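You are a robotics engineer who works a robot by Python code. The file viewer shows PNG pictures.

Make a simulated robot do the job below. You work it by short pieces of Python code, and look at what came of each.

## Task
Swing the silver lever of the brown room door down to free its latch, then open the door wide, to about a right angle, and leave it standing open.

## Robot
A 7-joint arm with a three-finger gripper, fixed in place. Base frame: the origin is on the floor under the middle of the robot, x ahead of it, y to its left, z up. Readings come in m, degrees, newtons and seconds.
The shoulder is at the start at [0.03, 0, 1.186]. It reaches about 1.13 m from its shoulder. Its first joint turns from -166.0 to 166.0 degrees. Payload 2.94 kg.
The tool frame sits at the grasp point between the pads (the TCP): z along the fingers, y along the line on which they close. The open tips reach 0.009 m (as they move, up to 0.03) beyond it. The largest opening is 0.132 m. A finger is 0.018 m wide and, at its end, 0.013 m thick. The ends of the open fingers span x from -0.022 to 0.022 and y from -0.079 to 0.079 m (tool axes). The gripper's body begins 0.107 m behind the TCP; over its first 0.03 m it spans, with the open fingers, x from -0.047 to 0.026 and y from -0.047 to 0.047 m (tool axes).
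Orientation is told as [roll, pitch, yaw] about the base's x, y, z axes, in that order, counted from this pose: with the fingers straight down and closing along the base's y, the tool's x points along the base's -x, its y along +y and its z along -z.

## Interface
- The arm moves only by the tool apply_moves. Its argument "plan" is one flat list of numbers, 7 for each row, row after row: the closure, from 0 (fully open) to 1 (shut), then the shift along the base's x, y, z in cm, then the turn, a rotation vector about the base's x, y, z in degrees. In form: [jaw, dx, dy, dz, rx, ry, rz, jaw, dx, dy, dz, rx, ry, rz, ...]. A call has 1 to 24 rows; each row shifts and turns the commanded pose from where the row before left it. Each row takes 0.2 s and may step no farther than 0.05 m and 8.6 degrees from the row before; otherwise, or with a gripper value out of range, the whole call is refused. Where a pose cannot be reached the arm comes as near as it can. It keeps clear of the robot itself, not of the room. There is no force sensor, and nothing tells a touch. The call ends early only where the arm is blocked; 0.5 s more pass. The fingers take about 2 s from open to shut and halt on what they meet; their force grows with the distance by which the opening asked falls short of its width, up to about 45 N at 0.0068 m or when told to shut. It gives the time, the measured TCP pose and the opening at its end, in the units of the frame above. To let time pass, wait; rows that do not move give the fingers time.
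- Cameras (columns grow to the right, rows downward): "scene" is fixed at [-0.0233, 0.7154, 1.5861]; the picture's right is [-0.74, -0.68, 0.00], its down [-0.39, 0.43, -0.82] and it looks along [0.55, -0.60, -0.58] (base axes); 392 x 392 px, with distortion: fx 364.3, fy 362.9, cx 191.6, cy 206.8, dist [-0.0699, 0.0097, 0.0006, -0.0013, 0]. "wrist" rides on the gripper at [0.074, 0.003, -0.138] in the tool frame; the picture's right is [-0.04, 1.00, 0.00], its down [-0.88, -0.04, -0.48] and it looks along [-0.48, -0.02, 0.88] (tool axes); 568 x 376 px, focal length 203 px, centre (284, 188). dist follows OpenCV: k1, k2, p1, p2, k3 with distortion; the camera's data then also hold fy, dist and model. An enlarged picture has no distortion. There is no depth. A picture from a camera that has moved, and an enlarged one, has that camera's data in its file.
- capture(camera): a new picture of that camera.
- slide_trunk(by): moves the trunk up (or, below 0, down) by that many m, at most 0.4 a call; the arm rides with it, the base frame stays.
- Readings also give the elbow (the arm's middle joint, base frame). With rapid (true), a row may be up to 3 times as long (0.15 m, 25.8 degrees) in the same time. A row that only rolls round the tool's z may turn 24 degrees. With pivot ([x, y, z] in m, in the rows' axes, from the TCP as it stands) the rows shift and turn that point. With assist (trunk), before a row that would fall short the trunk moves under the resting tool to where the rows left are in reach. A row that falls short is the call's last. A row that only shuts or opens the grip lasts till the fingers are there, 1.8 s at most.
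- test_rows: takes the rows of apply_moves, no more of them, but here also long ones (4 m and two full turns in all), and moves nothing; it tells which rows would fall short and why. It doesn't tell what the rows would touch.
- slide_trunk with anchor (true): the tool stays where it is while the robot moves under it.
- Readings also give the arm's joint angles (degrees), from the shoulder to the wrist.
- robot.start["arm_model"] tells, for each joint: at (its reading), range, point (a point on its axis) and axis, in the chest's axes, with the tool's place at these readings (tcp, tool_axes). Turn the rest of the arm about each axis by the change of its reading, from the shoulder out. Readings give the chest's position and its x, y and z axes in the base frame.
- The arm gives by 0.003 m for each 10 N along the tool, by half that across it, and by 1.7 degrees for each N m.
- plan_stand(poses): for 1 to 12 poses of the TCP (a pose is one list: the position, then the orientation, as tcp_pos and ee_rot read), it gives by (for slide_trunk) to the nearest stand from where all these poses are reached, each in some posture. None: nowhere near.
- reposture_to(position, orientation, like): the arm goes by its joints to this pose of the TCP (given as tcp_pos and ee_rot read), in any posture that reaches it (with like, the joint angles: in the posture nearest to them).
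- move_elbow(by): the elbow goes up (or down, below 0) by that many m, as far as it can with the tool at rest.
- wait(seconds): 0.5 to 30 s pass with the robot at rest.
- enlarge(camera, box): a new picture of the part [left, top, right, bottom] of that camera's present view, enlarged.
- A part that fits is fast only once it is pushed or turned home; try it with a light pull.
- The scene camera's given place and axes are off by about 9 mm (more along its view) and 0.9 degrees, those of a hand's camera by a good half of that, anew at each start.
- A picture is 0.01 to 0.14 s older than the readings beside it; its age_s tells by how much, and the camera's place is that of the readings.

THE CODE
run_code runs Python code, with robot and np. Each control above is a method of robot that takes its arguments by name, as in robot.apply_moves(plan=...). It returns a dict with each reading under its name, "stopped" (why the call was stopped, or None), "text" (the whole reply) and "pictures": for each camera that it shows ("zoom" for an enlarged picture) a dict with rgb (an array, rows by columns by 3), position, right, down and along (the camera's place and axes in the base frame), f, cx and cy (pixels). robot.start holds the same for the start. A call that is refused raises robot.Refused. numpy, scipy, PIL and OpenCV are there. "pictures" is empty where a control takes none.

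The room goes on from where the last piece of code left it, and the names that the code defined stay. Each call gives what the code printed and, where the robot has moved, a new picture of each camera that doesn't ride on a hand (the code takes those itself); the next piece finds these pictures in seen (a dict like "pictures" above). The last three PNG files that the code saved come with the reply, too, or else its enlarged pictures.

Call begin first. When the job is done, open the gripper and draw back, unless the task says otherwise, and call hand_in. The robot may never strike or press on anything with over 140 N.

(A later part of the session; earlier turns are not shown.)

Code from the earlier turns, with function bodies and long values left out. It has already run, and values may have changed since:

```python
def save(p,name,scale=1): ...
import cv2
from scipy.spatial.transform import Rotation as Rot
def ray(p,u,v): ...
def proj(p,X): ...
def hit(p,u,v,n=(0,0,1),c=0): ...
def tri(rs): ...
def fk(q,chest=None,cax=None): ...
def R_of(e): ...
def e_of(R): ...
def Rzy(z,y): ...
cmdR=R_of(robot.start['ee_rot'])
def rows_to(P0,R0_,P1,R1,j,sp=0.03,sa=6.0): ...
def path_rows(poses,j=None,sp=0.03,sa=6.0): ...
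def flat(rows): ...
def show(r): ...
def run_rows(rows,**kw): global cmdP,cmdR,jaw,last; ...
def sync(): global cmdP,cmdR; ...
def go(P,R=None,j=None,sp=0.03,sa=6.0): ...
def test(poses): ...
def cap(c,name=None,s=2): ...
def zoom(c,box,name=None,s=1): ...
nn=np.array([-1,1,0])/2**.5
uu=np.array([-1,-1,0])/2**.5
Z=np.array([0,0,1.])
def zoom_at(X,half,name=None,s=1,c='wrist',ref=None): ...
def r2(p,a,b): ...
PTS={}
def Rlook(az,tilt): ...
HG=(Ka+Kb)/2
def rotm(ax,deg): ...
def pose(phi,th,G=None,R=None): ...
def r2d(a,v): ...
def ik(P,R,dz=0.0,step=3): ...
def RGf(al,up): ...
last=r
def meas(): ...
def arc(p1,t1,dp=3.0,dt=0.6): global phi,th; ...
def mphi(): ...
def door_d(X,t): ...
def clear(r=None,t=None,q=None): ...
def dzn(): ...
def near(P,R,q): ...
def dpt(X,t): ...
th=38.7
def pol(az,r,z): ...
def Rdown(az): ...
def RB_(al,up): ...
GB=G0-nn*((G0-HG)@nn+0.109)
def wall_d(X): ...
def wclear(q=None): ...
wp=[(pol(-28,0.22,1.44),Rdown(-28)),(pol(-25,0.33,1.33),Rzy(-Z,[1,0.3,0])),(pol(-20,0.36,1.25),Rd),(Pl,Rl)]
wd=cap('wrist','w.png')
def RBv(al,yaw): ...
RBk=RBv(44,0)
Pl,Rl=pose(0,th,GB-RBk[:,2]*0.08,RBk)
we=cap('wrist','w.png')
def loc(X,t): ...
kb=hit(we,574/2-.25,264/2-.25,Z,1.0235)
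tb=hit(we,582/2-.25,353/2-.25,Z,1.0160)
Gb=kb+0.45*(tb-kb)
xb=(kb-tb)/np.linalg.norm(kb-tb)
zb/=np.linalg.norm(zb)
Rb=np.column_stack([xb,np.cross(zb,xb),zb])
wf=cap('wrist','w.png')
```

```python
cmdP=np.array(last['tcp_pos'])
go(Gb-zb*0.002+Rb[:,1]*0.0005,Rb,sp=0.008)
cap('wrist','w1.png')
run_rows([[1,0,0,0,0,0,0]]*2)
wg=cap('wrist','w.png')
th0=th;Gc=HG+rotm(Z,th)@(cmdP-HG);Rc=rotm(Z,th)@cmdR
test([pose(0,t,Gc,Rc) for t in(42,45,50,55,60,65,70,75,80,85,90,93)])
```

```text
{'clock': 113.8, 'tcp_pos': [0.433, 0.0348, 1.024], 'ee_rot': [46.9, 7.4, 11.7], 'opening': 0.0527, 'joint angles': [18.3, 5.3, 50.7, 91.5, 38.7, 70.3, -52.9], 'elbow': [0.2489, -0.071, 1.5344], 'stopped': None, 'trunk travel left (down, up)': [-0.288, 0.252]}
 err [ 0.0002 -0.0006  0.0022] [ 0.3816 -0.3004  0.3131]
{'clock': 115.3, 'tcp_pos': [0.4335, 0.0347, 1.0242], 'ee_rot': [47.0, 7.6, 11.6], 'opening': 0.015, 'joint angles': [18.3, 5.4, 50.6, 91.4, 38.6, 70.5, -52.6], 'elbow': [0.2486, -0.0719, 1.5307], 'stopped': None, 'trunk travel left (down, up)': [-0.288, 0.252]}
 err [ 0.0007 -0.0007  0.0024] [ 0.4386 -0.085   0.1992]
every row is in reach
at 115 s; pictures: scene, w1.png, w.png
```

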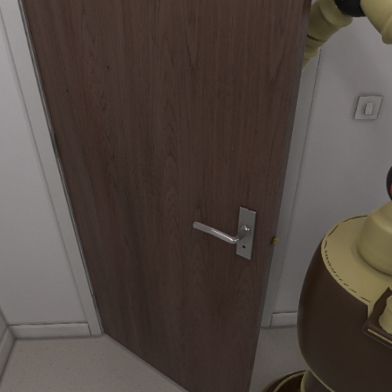

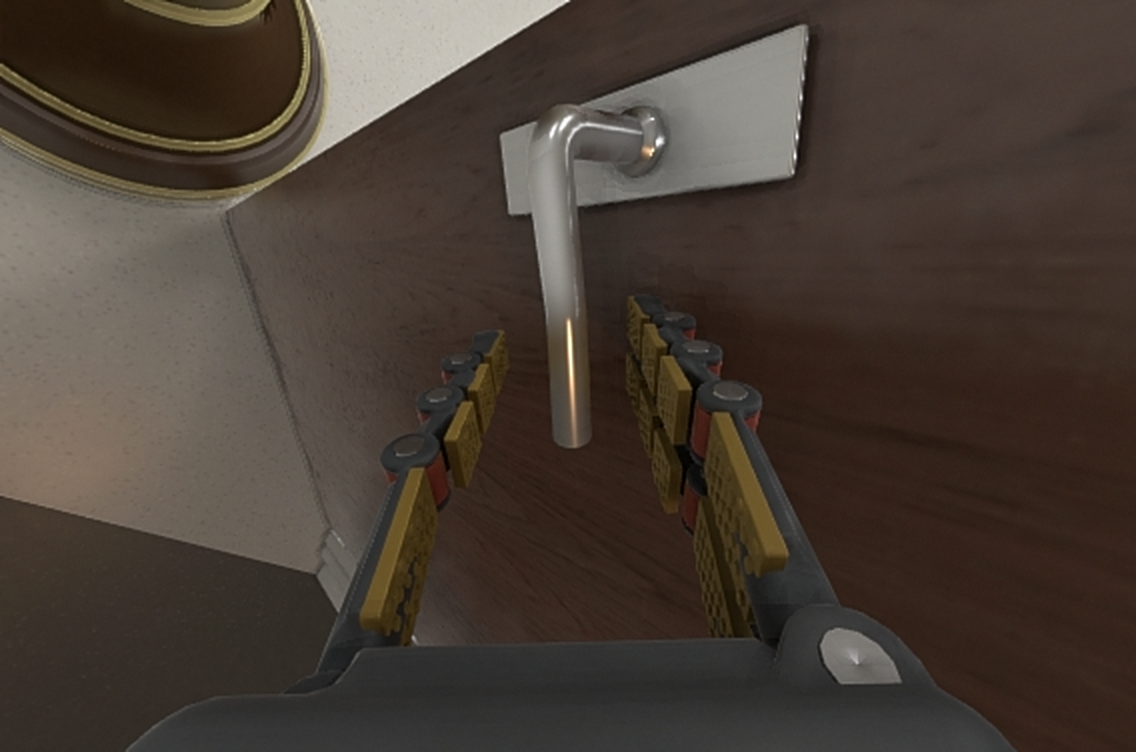

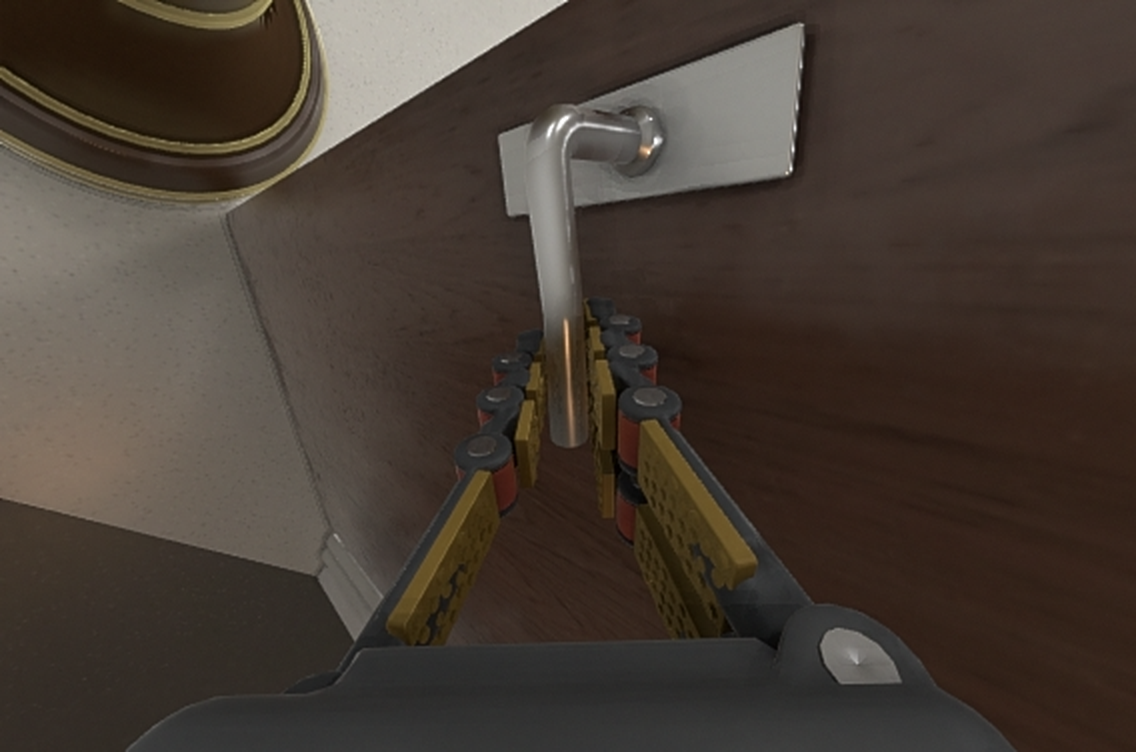

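```python
def swing(t1,dt=0.5):
    global th
    k=int(np.ceil(abs(t1-th)/dt));s=np.linspace(0,1,k+1)[1:]
    s=0.5*s+0.5*(1-np.cos(np.pi*s))/2
    r=run_rows(path_rows([pose(0,th+(t1-th)*x,Gc,Rc) for x in s],sp=0.045,sa=8));th=t1;print(' th',th,clear())
    return not r['stopped'] and np.linalg.norm(np.array(r['tcp_pos'])-cmdP)<0.008
for t in(43,52,61,70):
    if not swing(t,0.45): break
cap('wrist','w.png');
```

```text
{'clock': 117.7, 'tcp_pos': [0.4219, 0.0823, 1.0232], 'ee_rot': [46.8, 8.1, 7.2], 'opening': 0.015, 'joint angles': [13.8, 0.8, 52.2, 96.2, 44.8, 66.3, -49.7], 'elbow': [0.2297, -0.0456, 1.5379], 'stopped': None, 'trunk travel left (down, up)': [-0.288, 0.252]}
 err [0.0003 0.0002 0.0014] [0.1721 0.3535 0.125 ]
 th 43 [0.272 0.186 0.186 0.207 0.196 0.054]
{'clock': 122.3, 'tcp_pos': [0.4103, 0.1826, 1.0233], 'ee_rot': [46.8, 7.8, -1.8], 'opening': 0.015, 'joint angles': [2.1, -6.8, 55.3, 103.9, 61.3, 56.2, -46.1], 'elbow': [0.1991, -0.0084, 1.5539], 'stopped': None, 'trunk travel left (down, up)': [-0.279, 0.261]}
 err [0.0006 0.0009 0.0015] [0.2155 0.0224 0.1255]
 th 52 [0.346 0.268 0.257 0.245 0.195 0.052]
{'clock': 126.6, 'tcp_pos': [0.414, 0.2843, 1.0241], 'ee_rot': [46.7, 7.7, -10.9], 'opening': 0.015, 'joint angles': [-13.1, -10.5, 58.1, 105.1, 80.1, 45.5, -41.5], 'elbow': [0.1781, 0.0344, 1.5534], 'stopped': None, 'trunk travel left (down, up)': [-0.279, 0.261]}
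 err [0.0005 0.0022 0.0023] [ 0.1001 -0.0912  0.0392]
 th 61 [0.452 0.356 0.309 0.246 0.195 0.053]
{'clock': 130.8, 'tcp_pos': [0.4331, 0.3815, 1.0228], 'ee_rot': [46.6, 7.8, -19.7], 'opening': 0.015, 'joint angles': [-27.5, -9.9, 60.6, 99.4, 97.3, 34.5, -37.2], 'elbow': [0.1708, 0.0747, 1.5468], 'stopped': None, 'trunk travel left (down, up)': [-0.279, 0.261]}
 err [0.0001 0.001  0.001 ] [0.0255 0.0221 0.2526]
 th 70 [0.569 0.439 0.358 0.247 0.197 0.055]
at 131 s; pictures: scene, w.png
```

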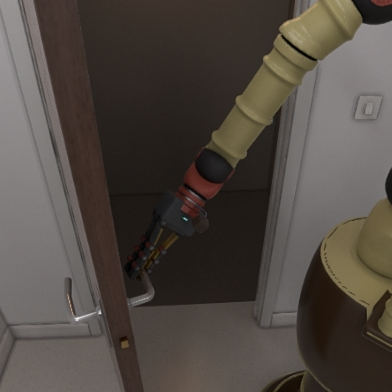

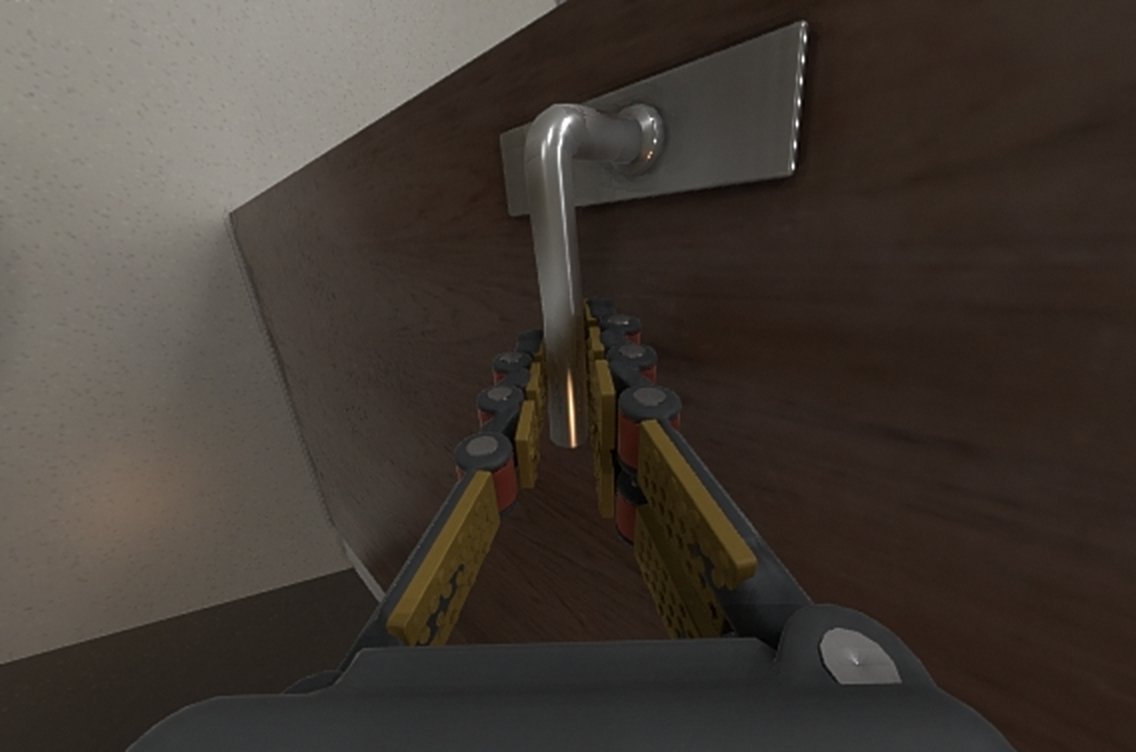

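```python
test([pose(0,t,Gc,Rc) for t in np.arange(72,91,2)])
for t in(78,84,87.5,90):
    if not swing(t,0.4): break
cap('wrist','w.png');
```

```text
every row is in reach
{'clock': 135.1, 'tcp_pos': [0.463, 0.4634, 1.0223], 'ee_rot': [46.6, 7.7, -27.8], 'opening': 0.015, 'joint angles': [-37.4, -5.2, 61.8, 89.3, 109.2, 24.4, -33.4], 'elbow': [0.1806, 0.1132, 1.5273], 'stopped': None, 'trunk travel left (down, up)': [-0.279, 0.261]}
 err [-0.     -0.0012  0.0005] [-0.0184 -0.0701  0.1526]
 th 78 [0.678 0.5   0.397 0.249 0.199 0.056]
{'clock': 138.4, 'tcp_pos': [0.4945, 0.5249, 1.0225], 'ee_rot': [46.7, 7.9, -33.7], 'opening': 0.015, 'joint angles': [-42.7, 0.9, 61.1, 79.9, 115.2, 16.8, -29.9], 'elbow': [0.1926, 0.1473, 1.507], 'stopped': None, 'trunk travel left (down, up)': [-0.279, 0.261]}
 err [0.0014 0.0005 0.0007] [0.1681 0.0432 0.239 ]
 th 84 [0.747 0.533 0.419 0.248 0.198 0.056]
{'clock': 140.6, 'tcp_pos': [0.5134, 0.5595, 1.0229], 'ee_rot': [46.5, 7.9, -37.5], 'opening': 0.015, 'joint angles': [-45.1, 5.3, 59.6, 74.3, 117.5, 12.2, -27.5], 'elbow': [0.2007, 0.1704, 1.4935], 'stopped': None, 'trunk travel left (down, up)': [-0.279, 0.261]}
 err [-0.0001  0.0017  0.0011] [ 0.0132  0.153  -0.0338]
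 th 87.5 [0.769 0.549 0.431 0.248 0.198 0.055]
{'clock': 142.3, 'tcp_pos': [0.5304, 0.5831, 1.0216], 'ee_rot': [46.6, 7.9, -40.0], 'opening': 0.015, 'joint angles': [-46.4, 9.4, 57.5, 70.7, 118.1, 9.3, -25.1], 'elbow': [0.2083, 0.1877, 1.487], 'stopped': None, 'trunk travel left (down, up)': [-0.279, 0.261]}
 err [ 0.0011  0.0023 -0.0002] [ 0.0958  0.0886 -0.0474]
 th 90 [0.78  0.558 0.438 0.249 0.199 0.056]
at 142 s; pictures: scene, w.png
```

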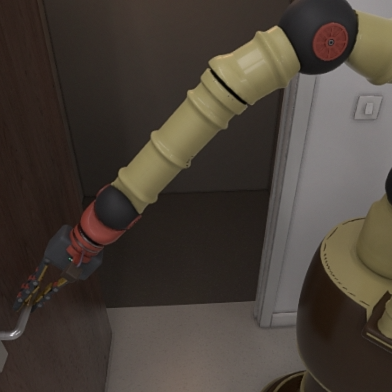

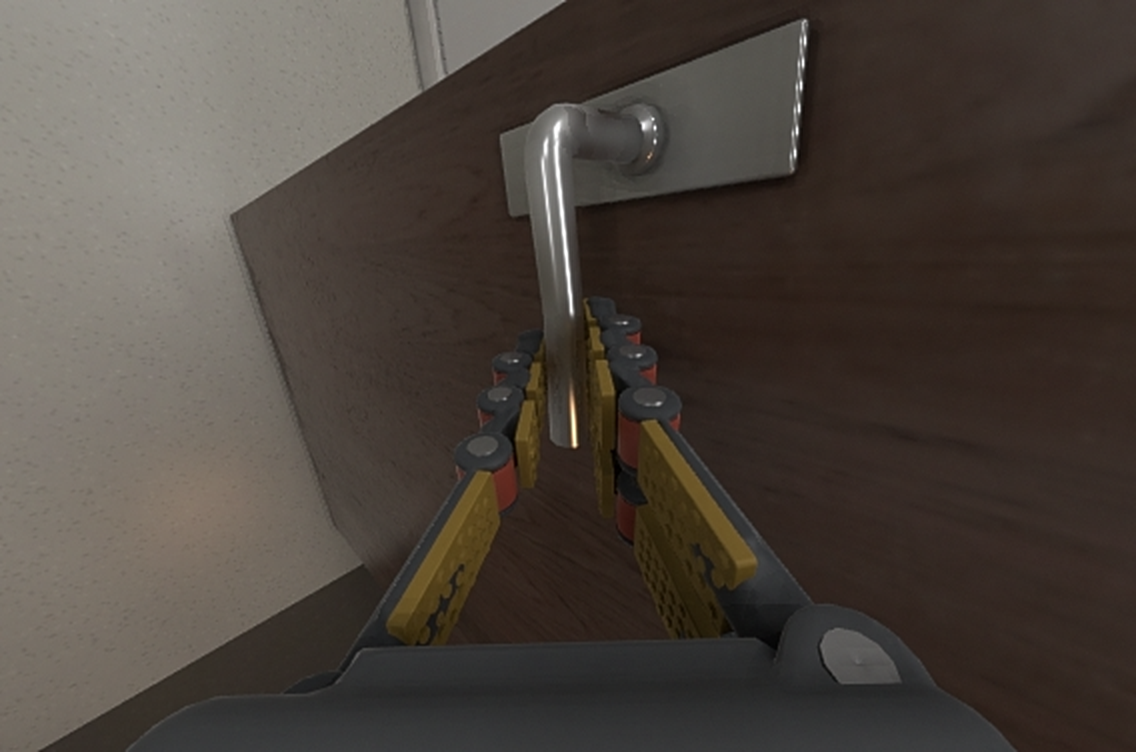

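```python
robot.wait(seconds=1.5)
run_rows([[0.6,0,0,0,0,0,0]]*2)
robot.wait(seconds=0.5)
Pb=cmdP-cmdR[:,2]*0.09
Pe=np.array([0.40,0.36,1.17]);Re=Rzy(cmdR[:,2]*0.6-Z*0.4,cmdR[:,1])
test([(Pb,cmdR),(Pe,Re)])
go(Pb,sp=0.012);print(clear())
wh=cap('wrist','w1.png')
go(Pe,Re,j=0,sp=0.025,sa=3);print(clear())
wi=cap('wrist');si=cap('scene')
robot.wait(seconds=8)
wj=cap('wrist','w.png');sj=cap('scene','s.png',2)
print(np.abs(wi['rgb'].astype(float)-wj['rgb']).mean())
```

```text
{'clock': 145.7, 'tcp_pos': [0.5302, 0.581, 1.0244], 'ee_rot': [46.6, 7.5, -39.8], 'opening': 0.0525, 'joint angles': [-46.5, 8.5, 58.4, 70.3, 118.4, 9.0, -25.7], 'elbow': [0.2057, 0.1855, 1.4846], 'stopped': None, 'trunk travel left (down, up)': [-0.279, 0.261]}
 err [0.0009 0.0002 0.0026] [-0.1608 -0.2182  0.1527]
every row is in reach
{'clock': 148.3, 'tcp_pos': [0.494, 0.5247, 1.0826], 'ee_rot': [46.6, 7.5, -39.8], 'opening': 0.0525, 'joint angles': [-45.0, -2.7, 54.5, 85.5, 113.8, 9.8, -22.2], 'elbow': [0.164, 0.1335, 1.5441], 'stopped': None, 'trunk travel left (down, up)': [-0.287, 0.253]}
 err [ 0.0003 -0.0006 -0.0005] [-0.1608 -0.2182  0.1527]
[0.815 0.624 0.504 0.313 0.263 0.121]
{'clock': 150.6, 'tcp_pos': [0.4019, 0.3615, 1.17], 'ee_rot': [28.2, 5.1, -42.2], 'opening': 0.1324, 'joint angles': [-39.8, 7.7, -8.6, 136.0, 26.5, 19.0, 60.1], 'elbow': [0.0847, 0.0428, 1.6688], 'stopped': None, 'trunk travel left (down, up)': [-0.287, 0.253]}
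 err [ 0.0019  0.0015 -0.    ] [-0.0478 -0.2615  0.3292]
[0.787 0.749 0.627 0.429 0.396 0.303]
1.7534352836879432
at 159 s; pictures: scene, w1.png, w.png, s.png
```

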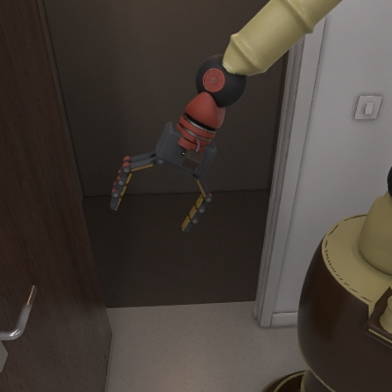

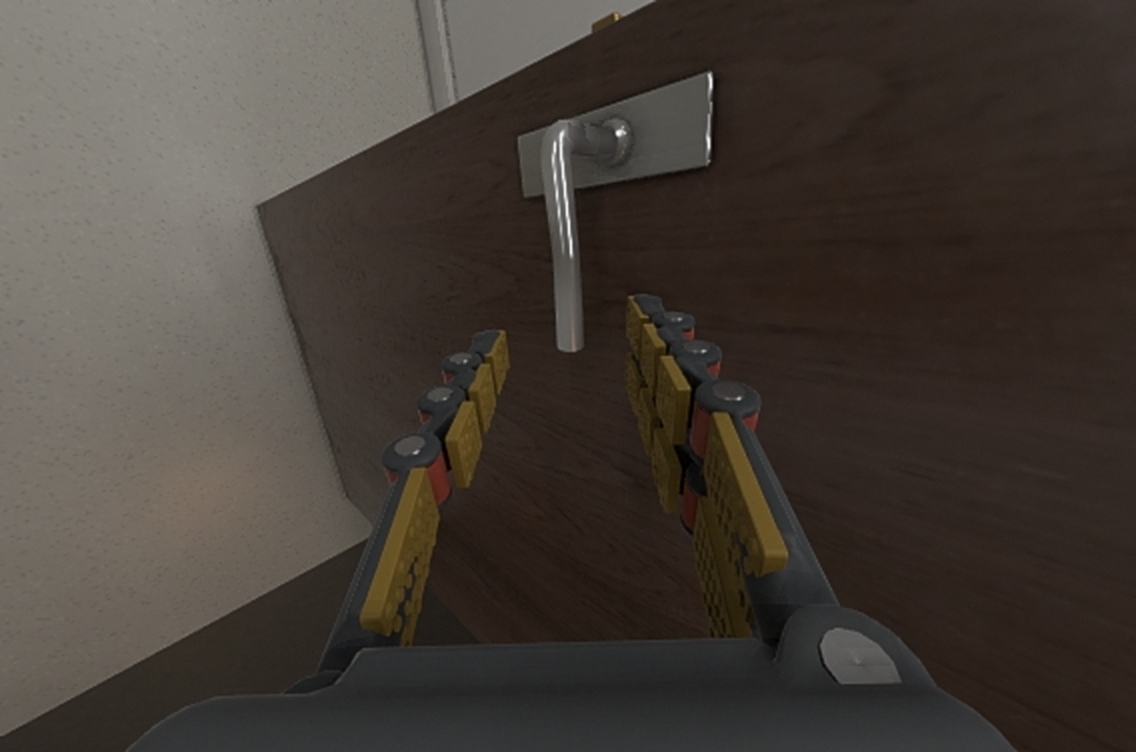

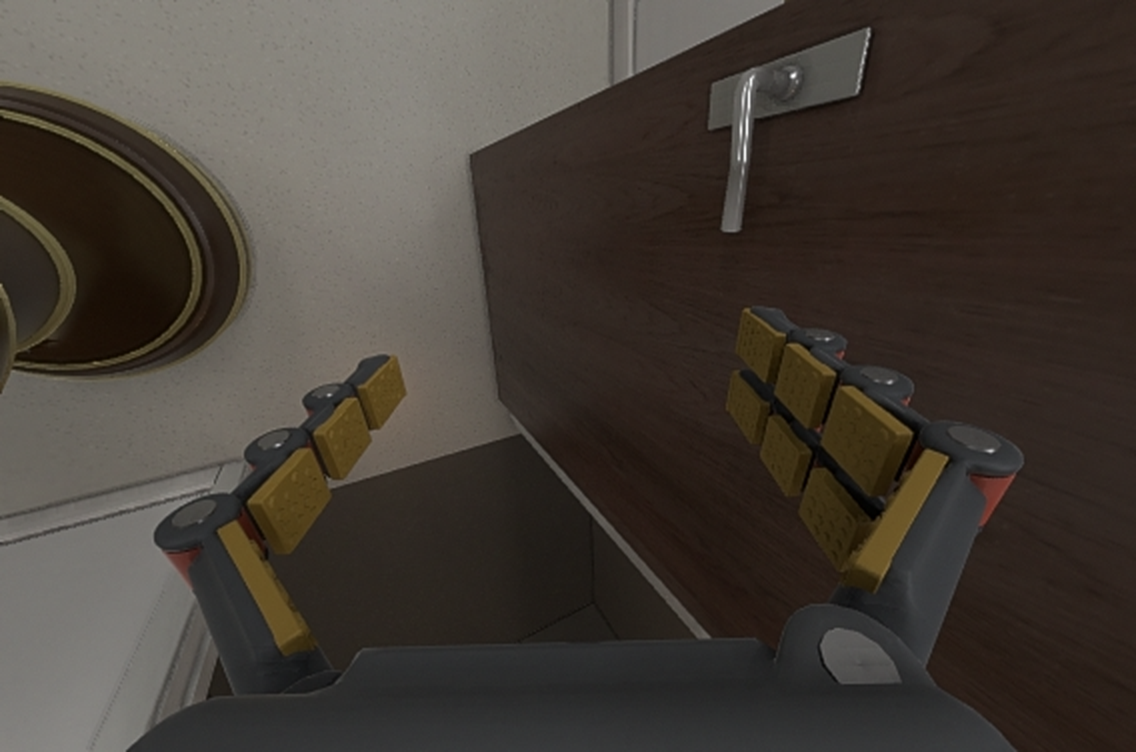

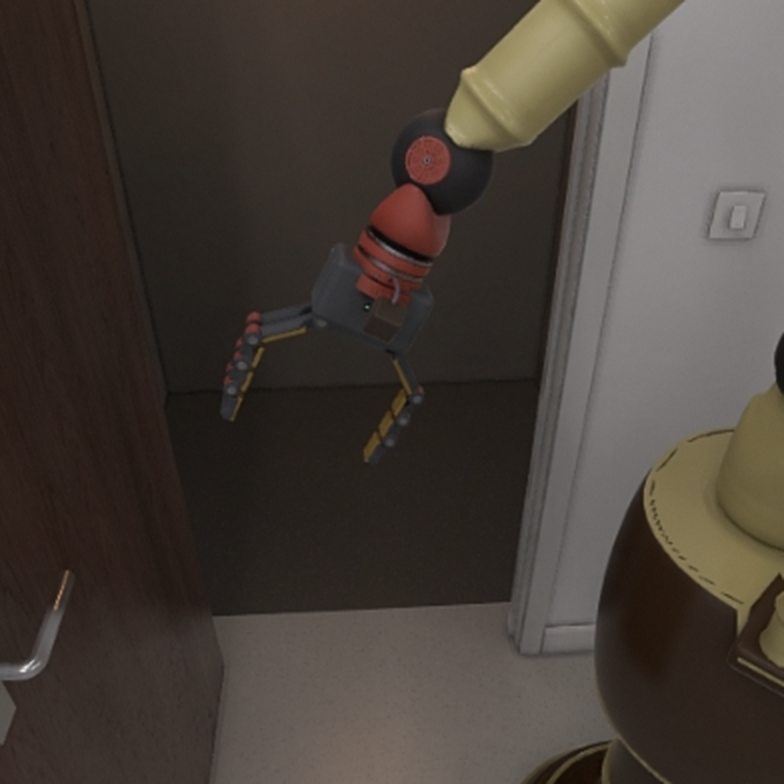

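```python
A=hit(wj,471/2,155/2,Z,0.008);B=hit(wj,500/2,398/2,Z,0.008);d=A-B
print('bottom edge angle',225-np.degrees(np.arctan2(d[1],d[0])),np.linalg.norm(d))
X=hit(wj,870/2,29/2,Z,1.0785);p=X-HG
print('plate angle',225-np.degrees(np.arctan2(p[1],p[0]))+np.degrees(np.arctan2(0.0474,0.738)))
g=lambda p:cv2.cvtColor(p['rgb'].astype(np.uint8),cv2.COLOR_RGB2GRAY).astype(np.float32)[0:130,330:460]
print('drift px over 8 s',cv2.phaseCorrelate(g(wi),g(wj)))
```

```text
bottom edge angle 89.89508486217426 0.7723480001433488
plate angle 90.12054555999465
drift px over 8 s ((0.5247557793716595, 0.5614122164187734), 0.9716653019574117)
at 159 s; pictures: none, as the robot has not moved
```

Request:
hand_in()

```text
Handed in.
```

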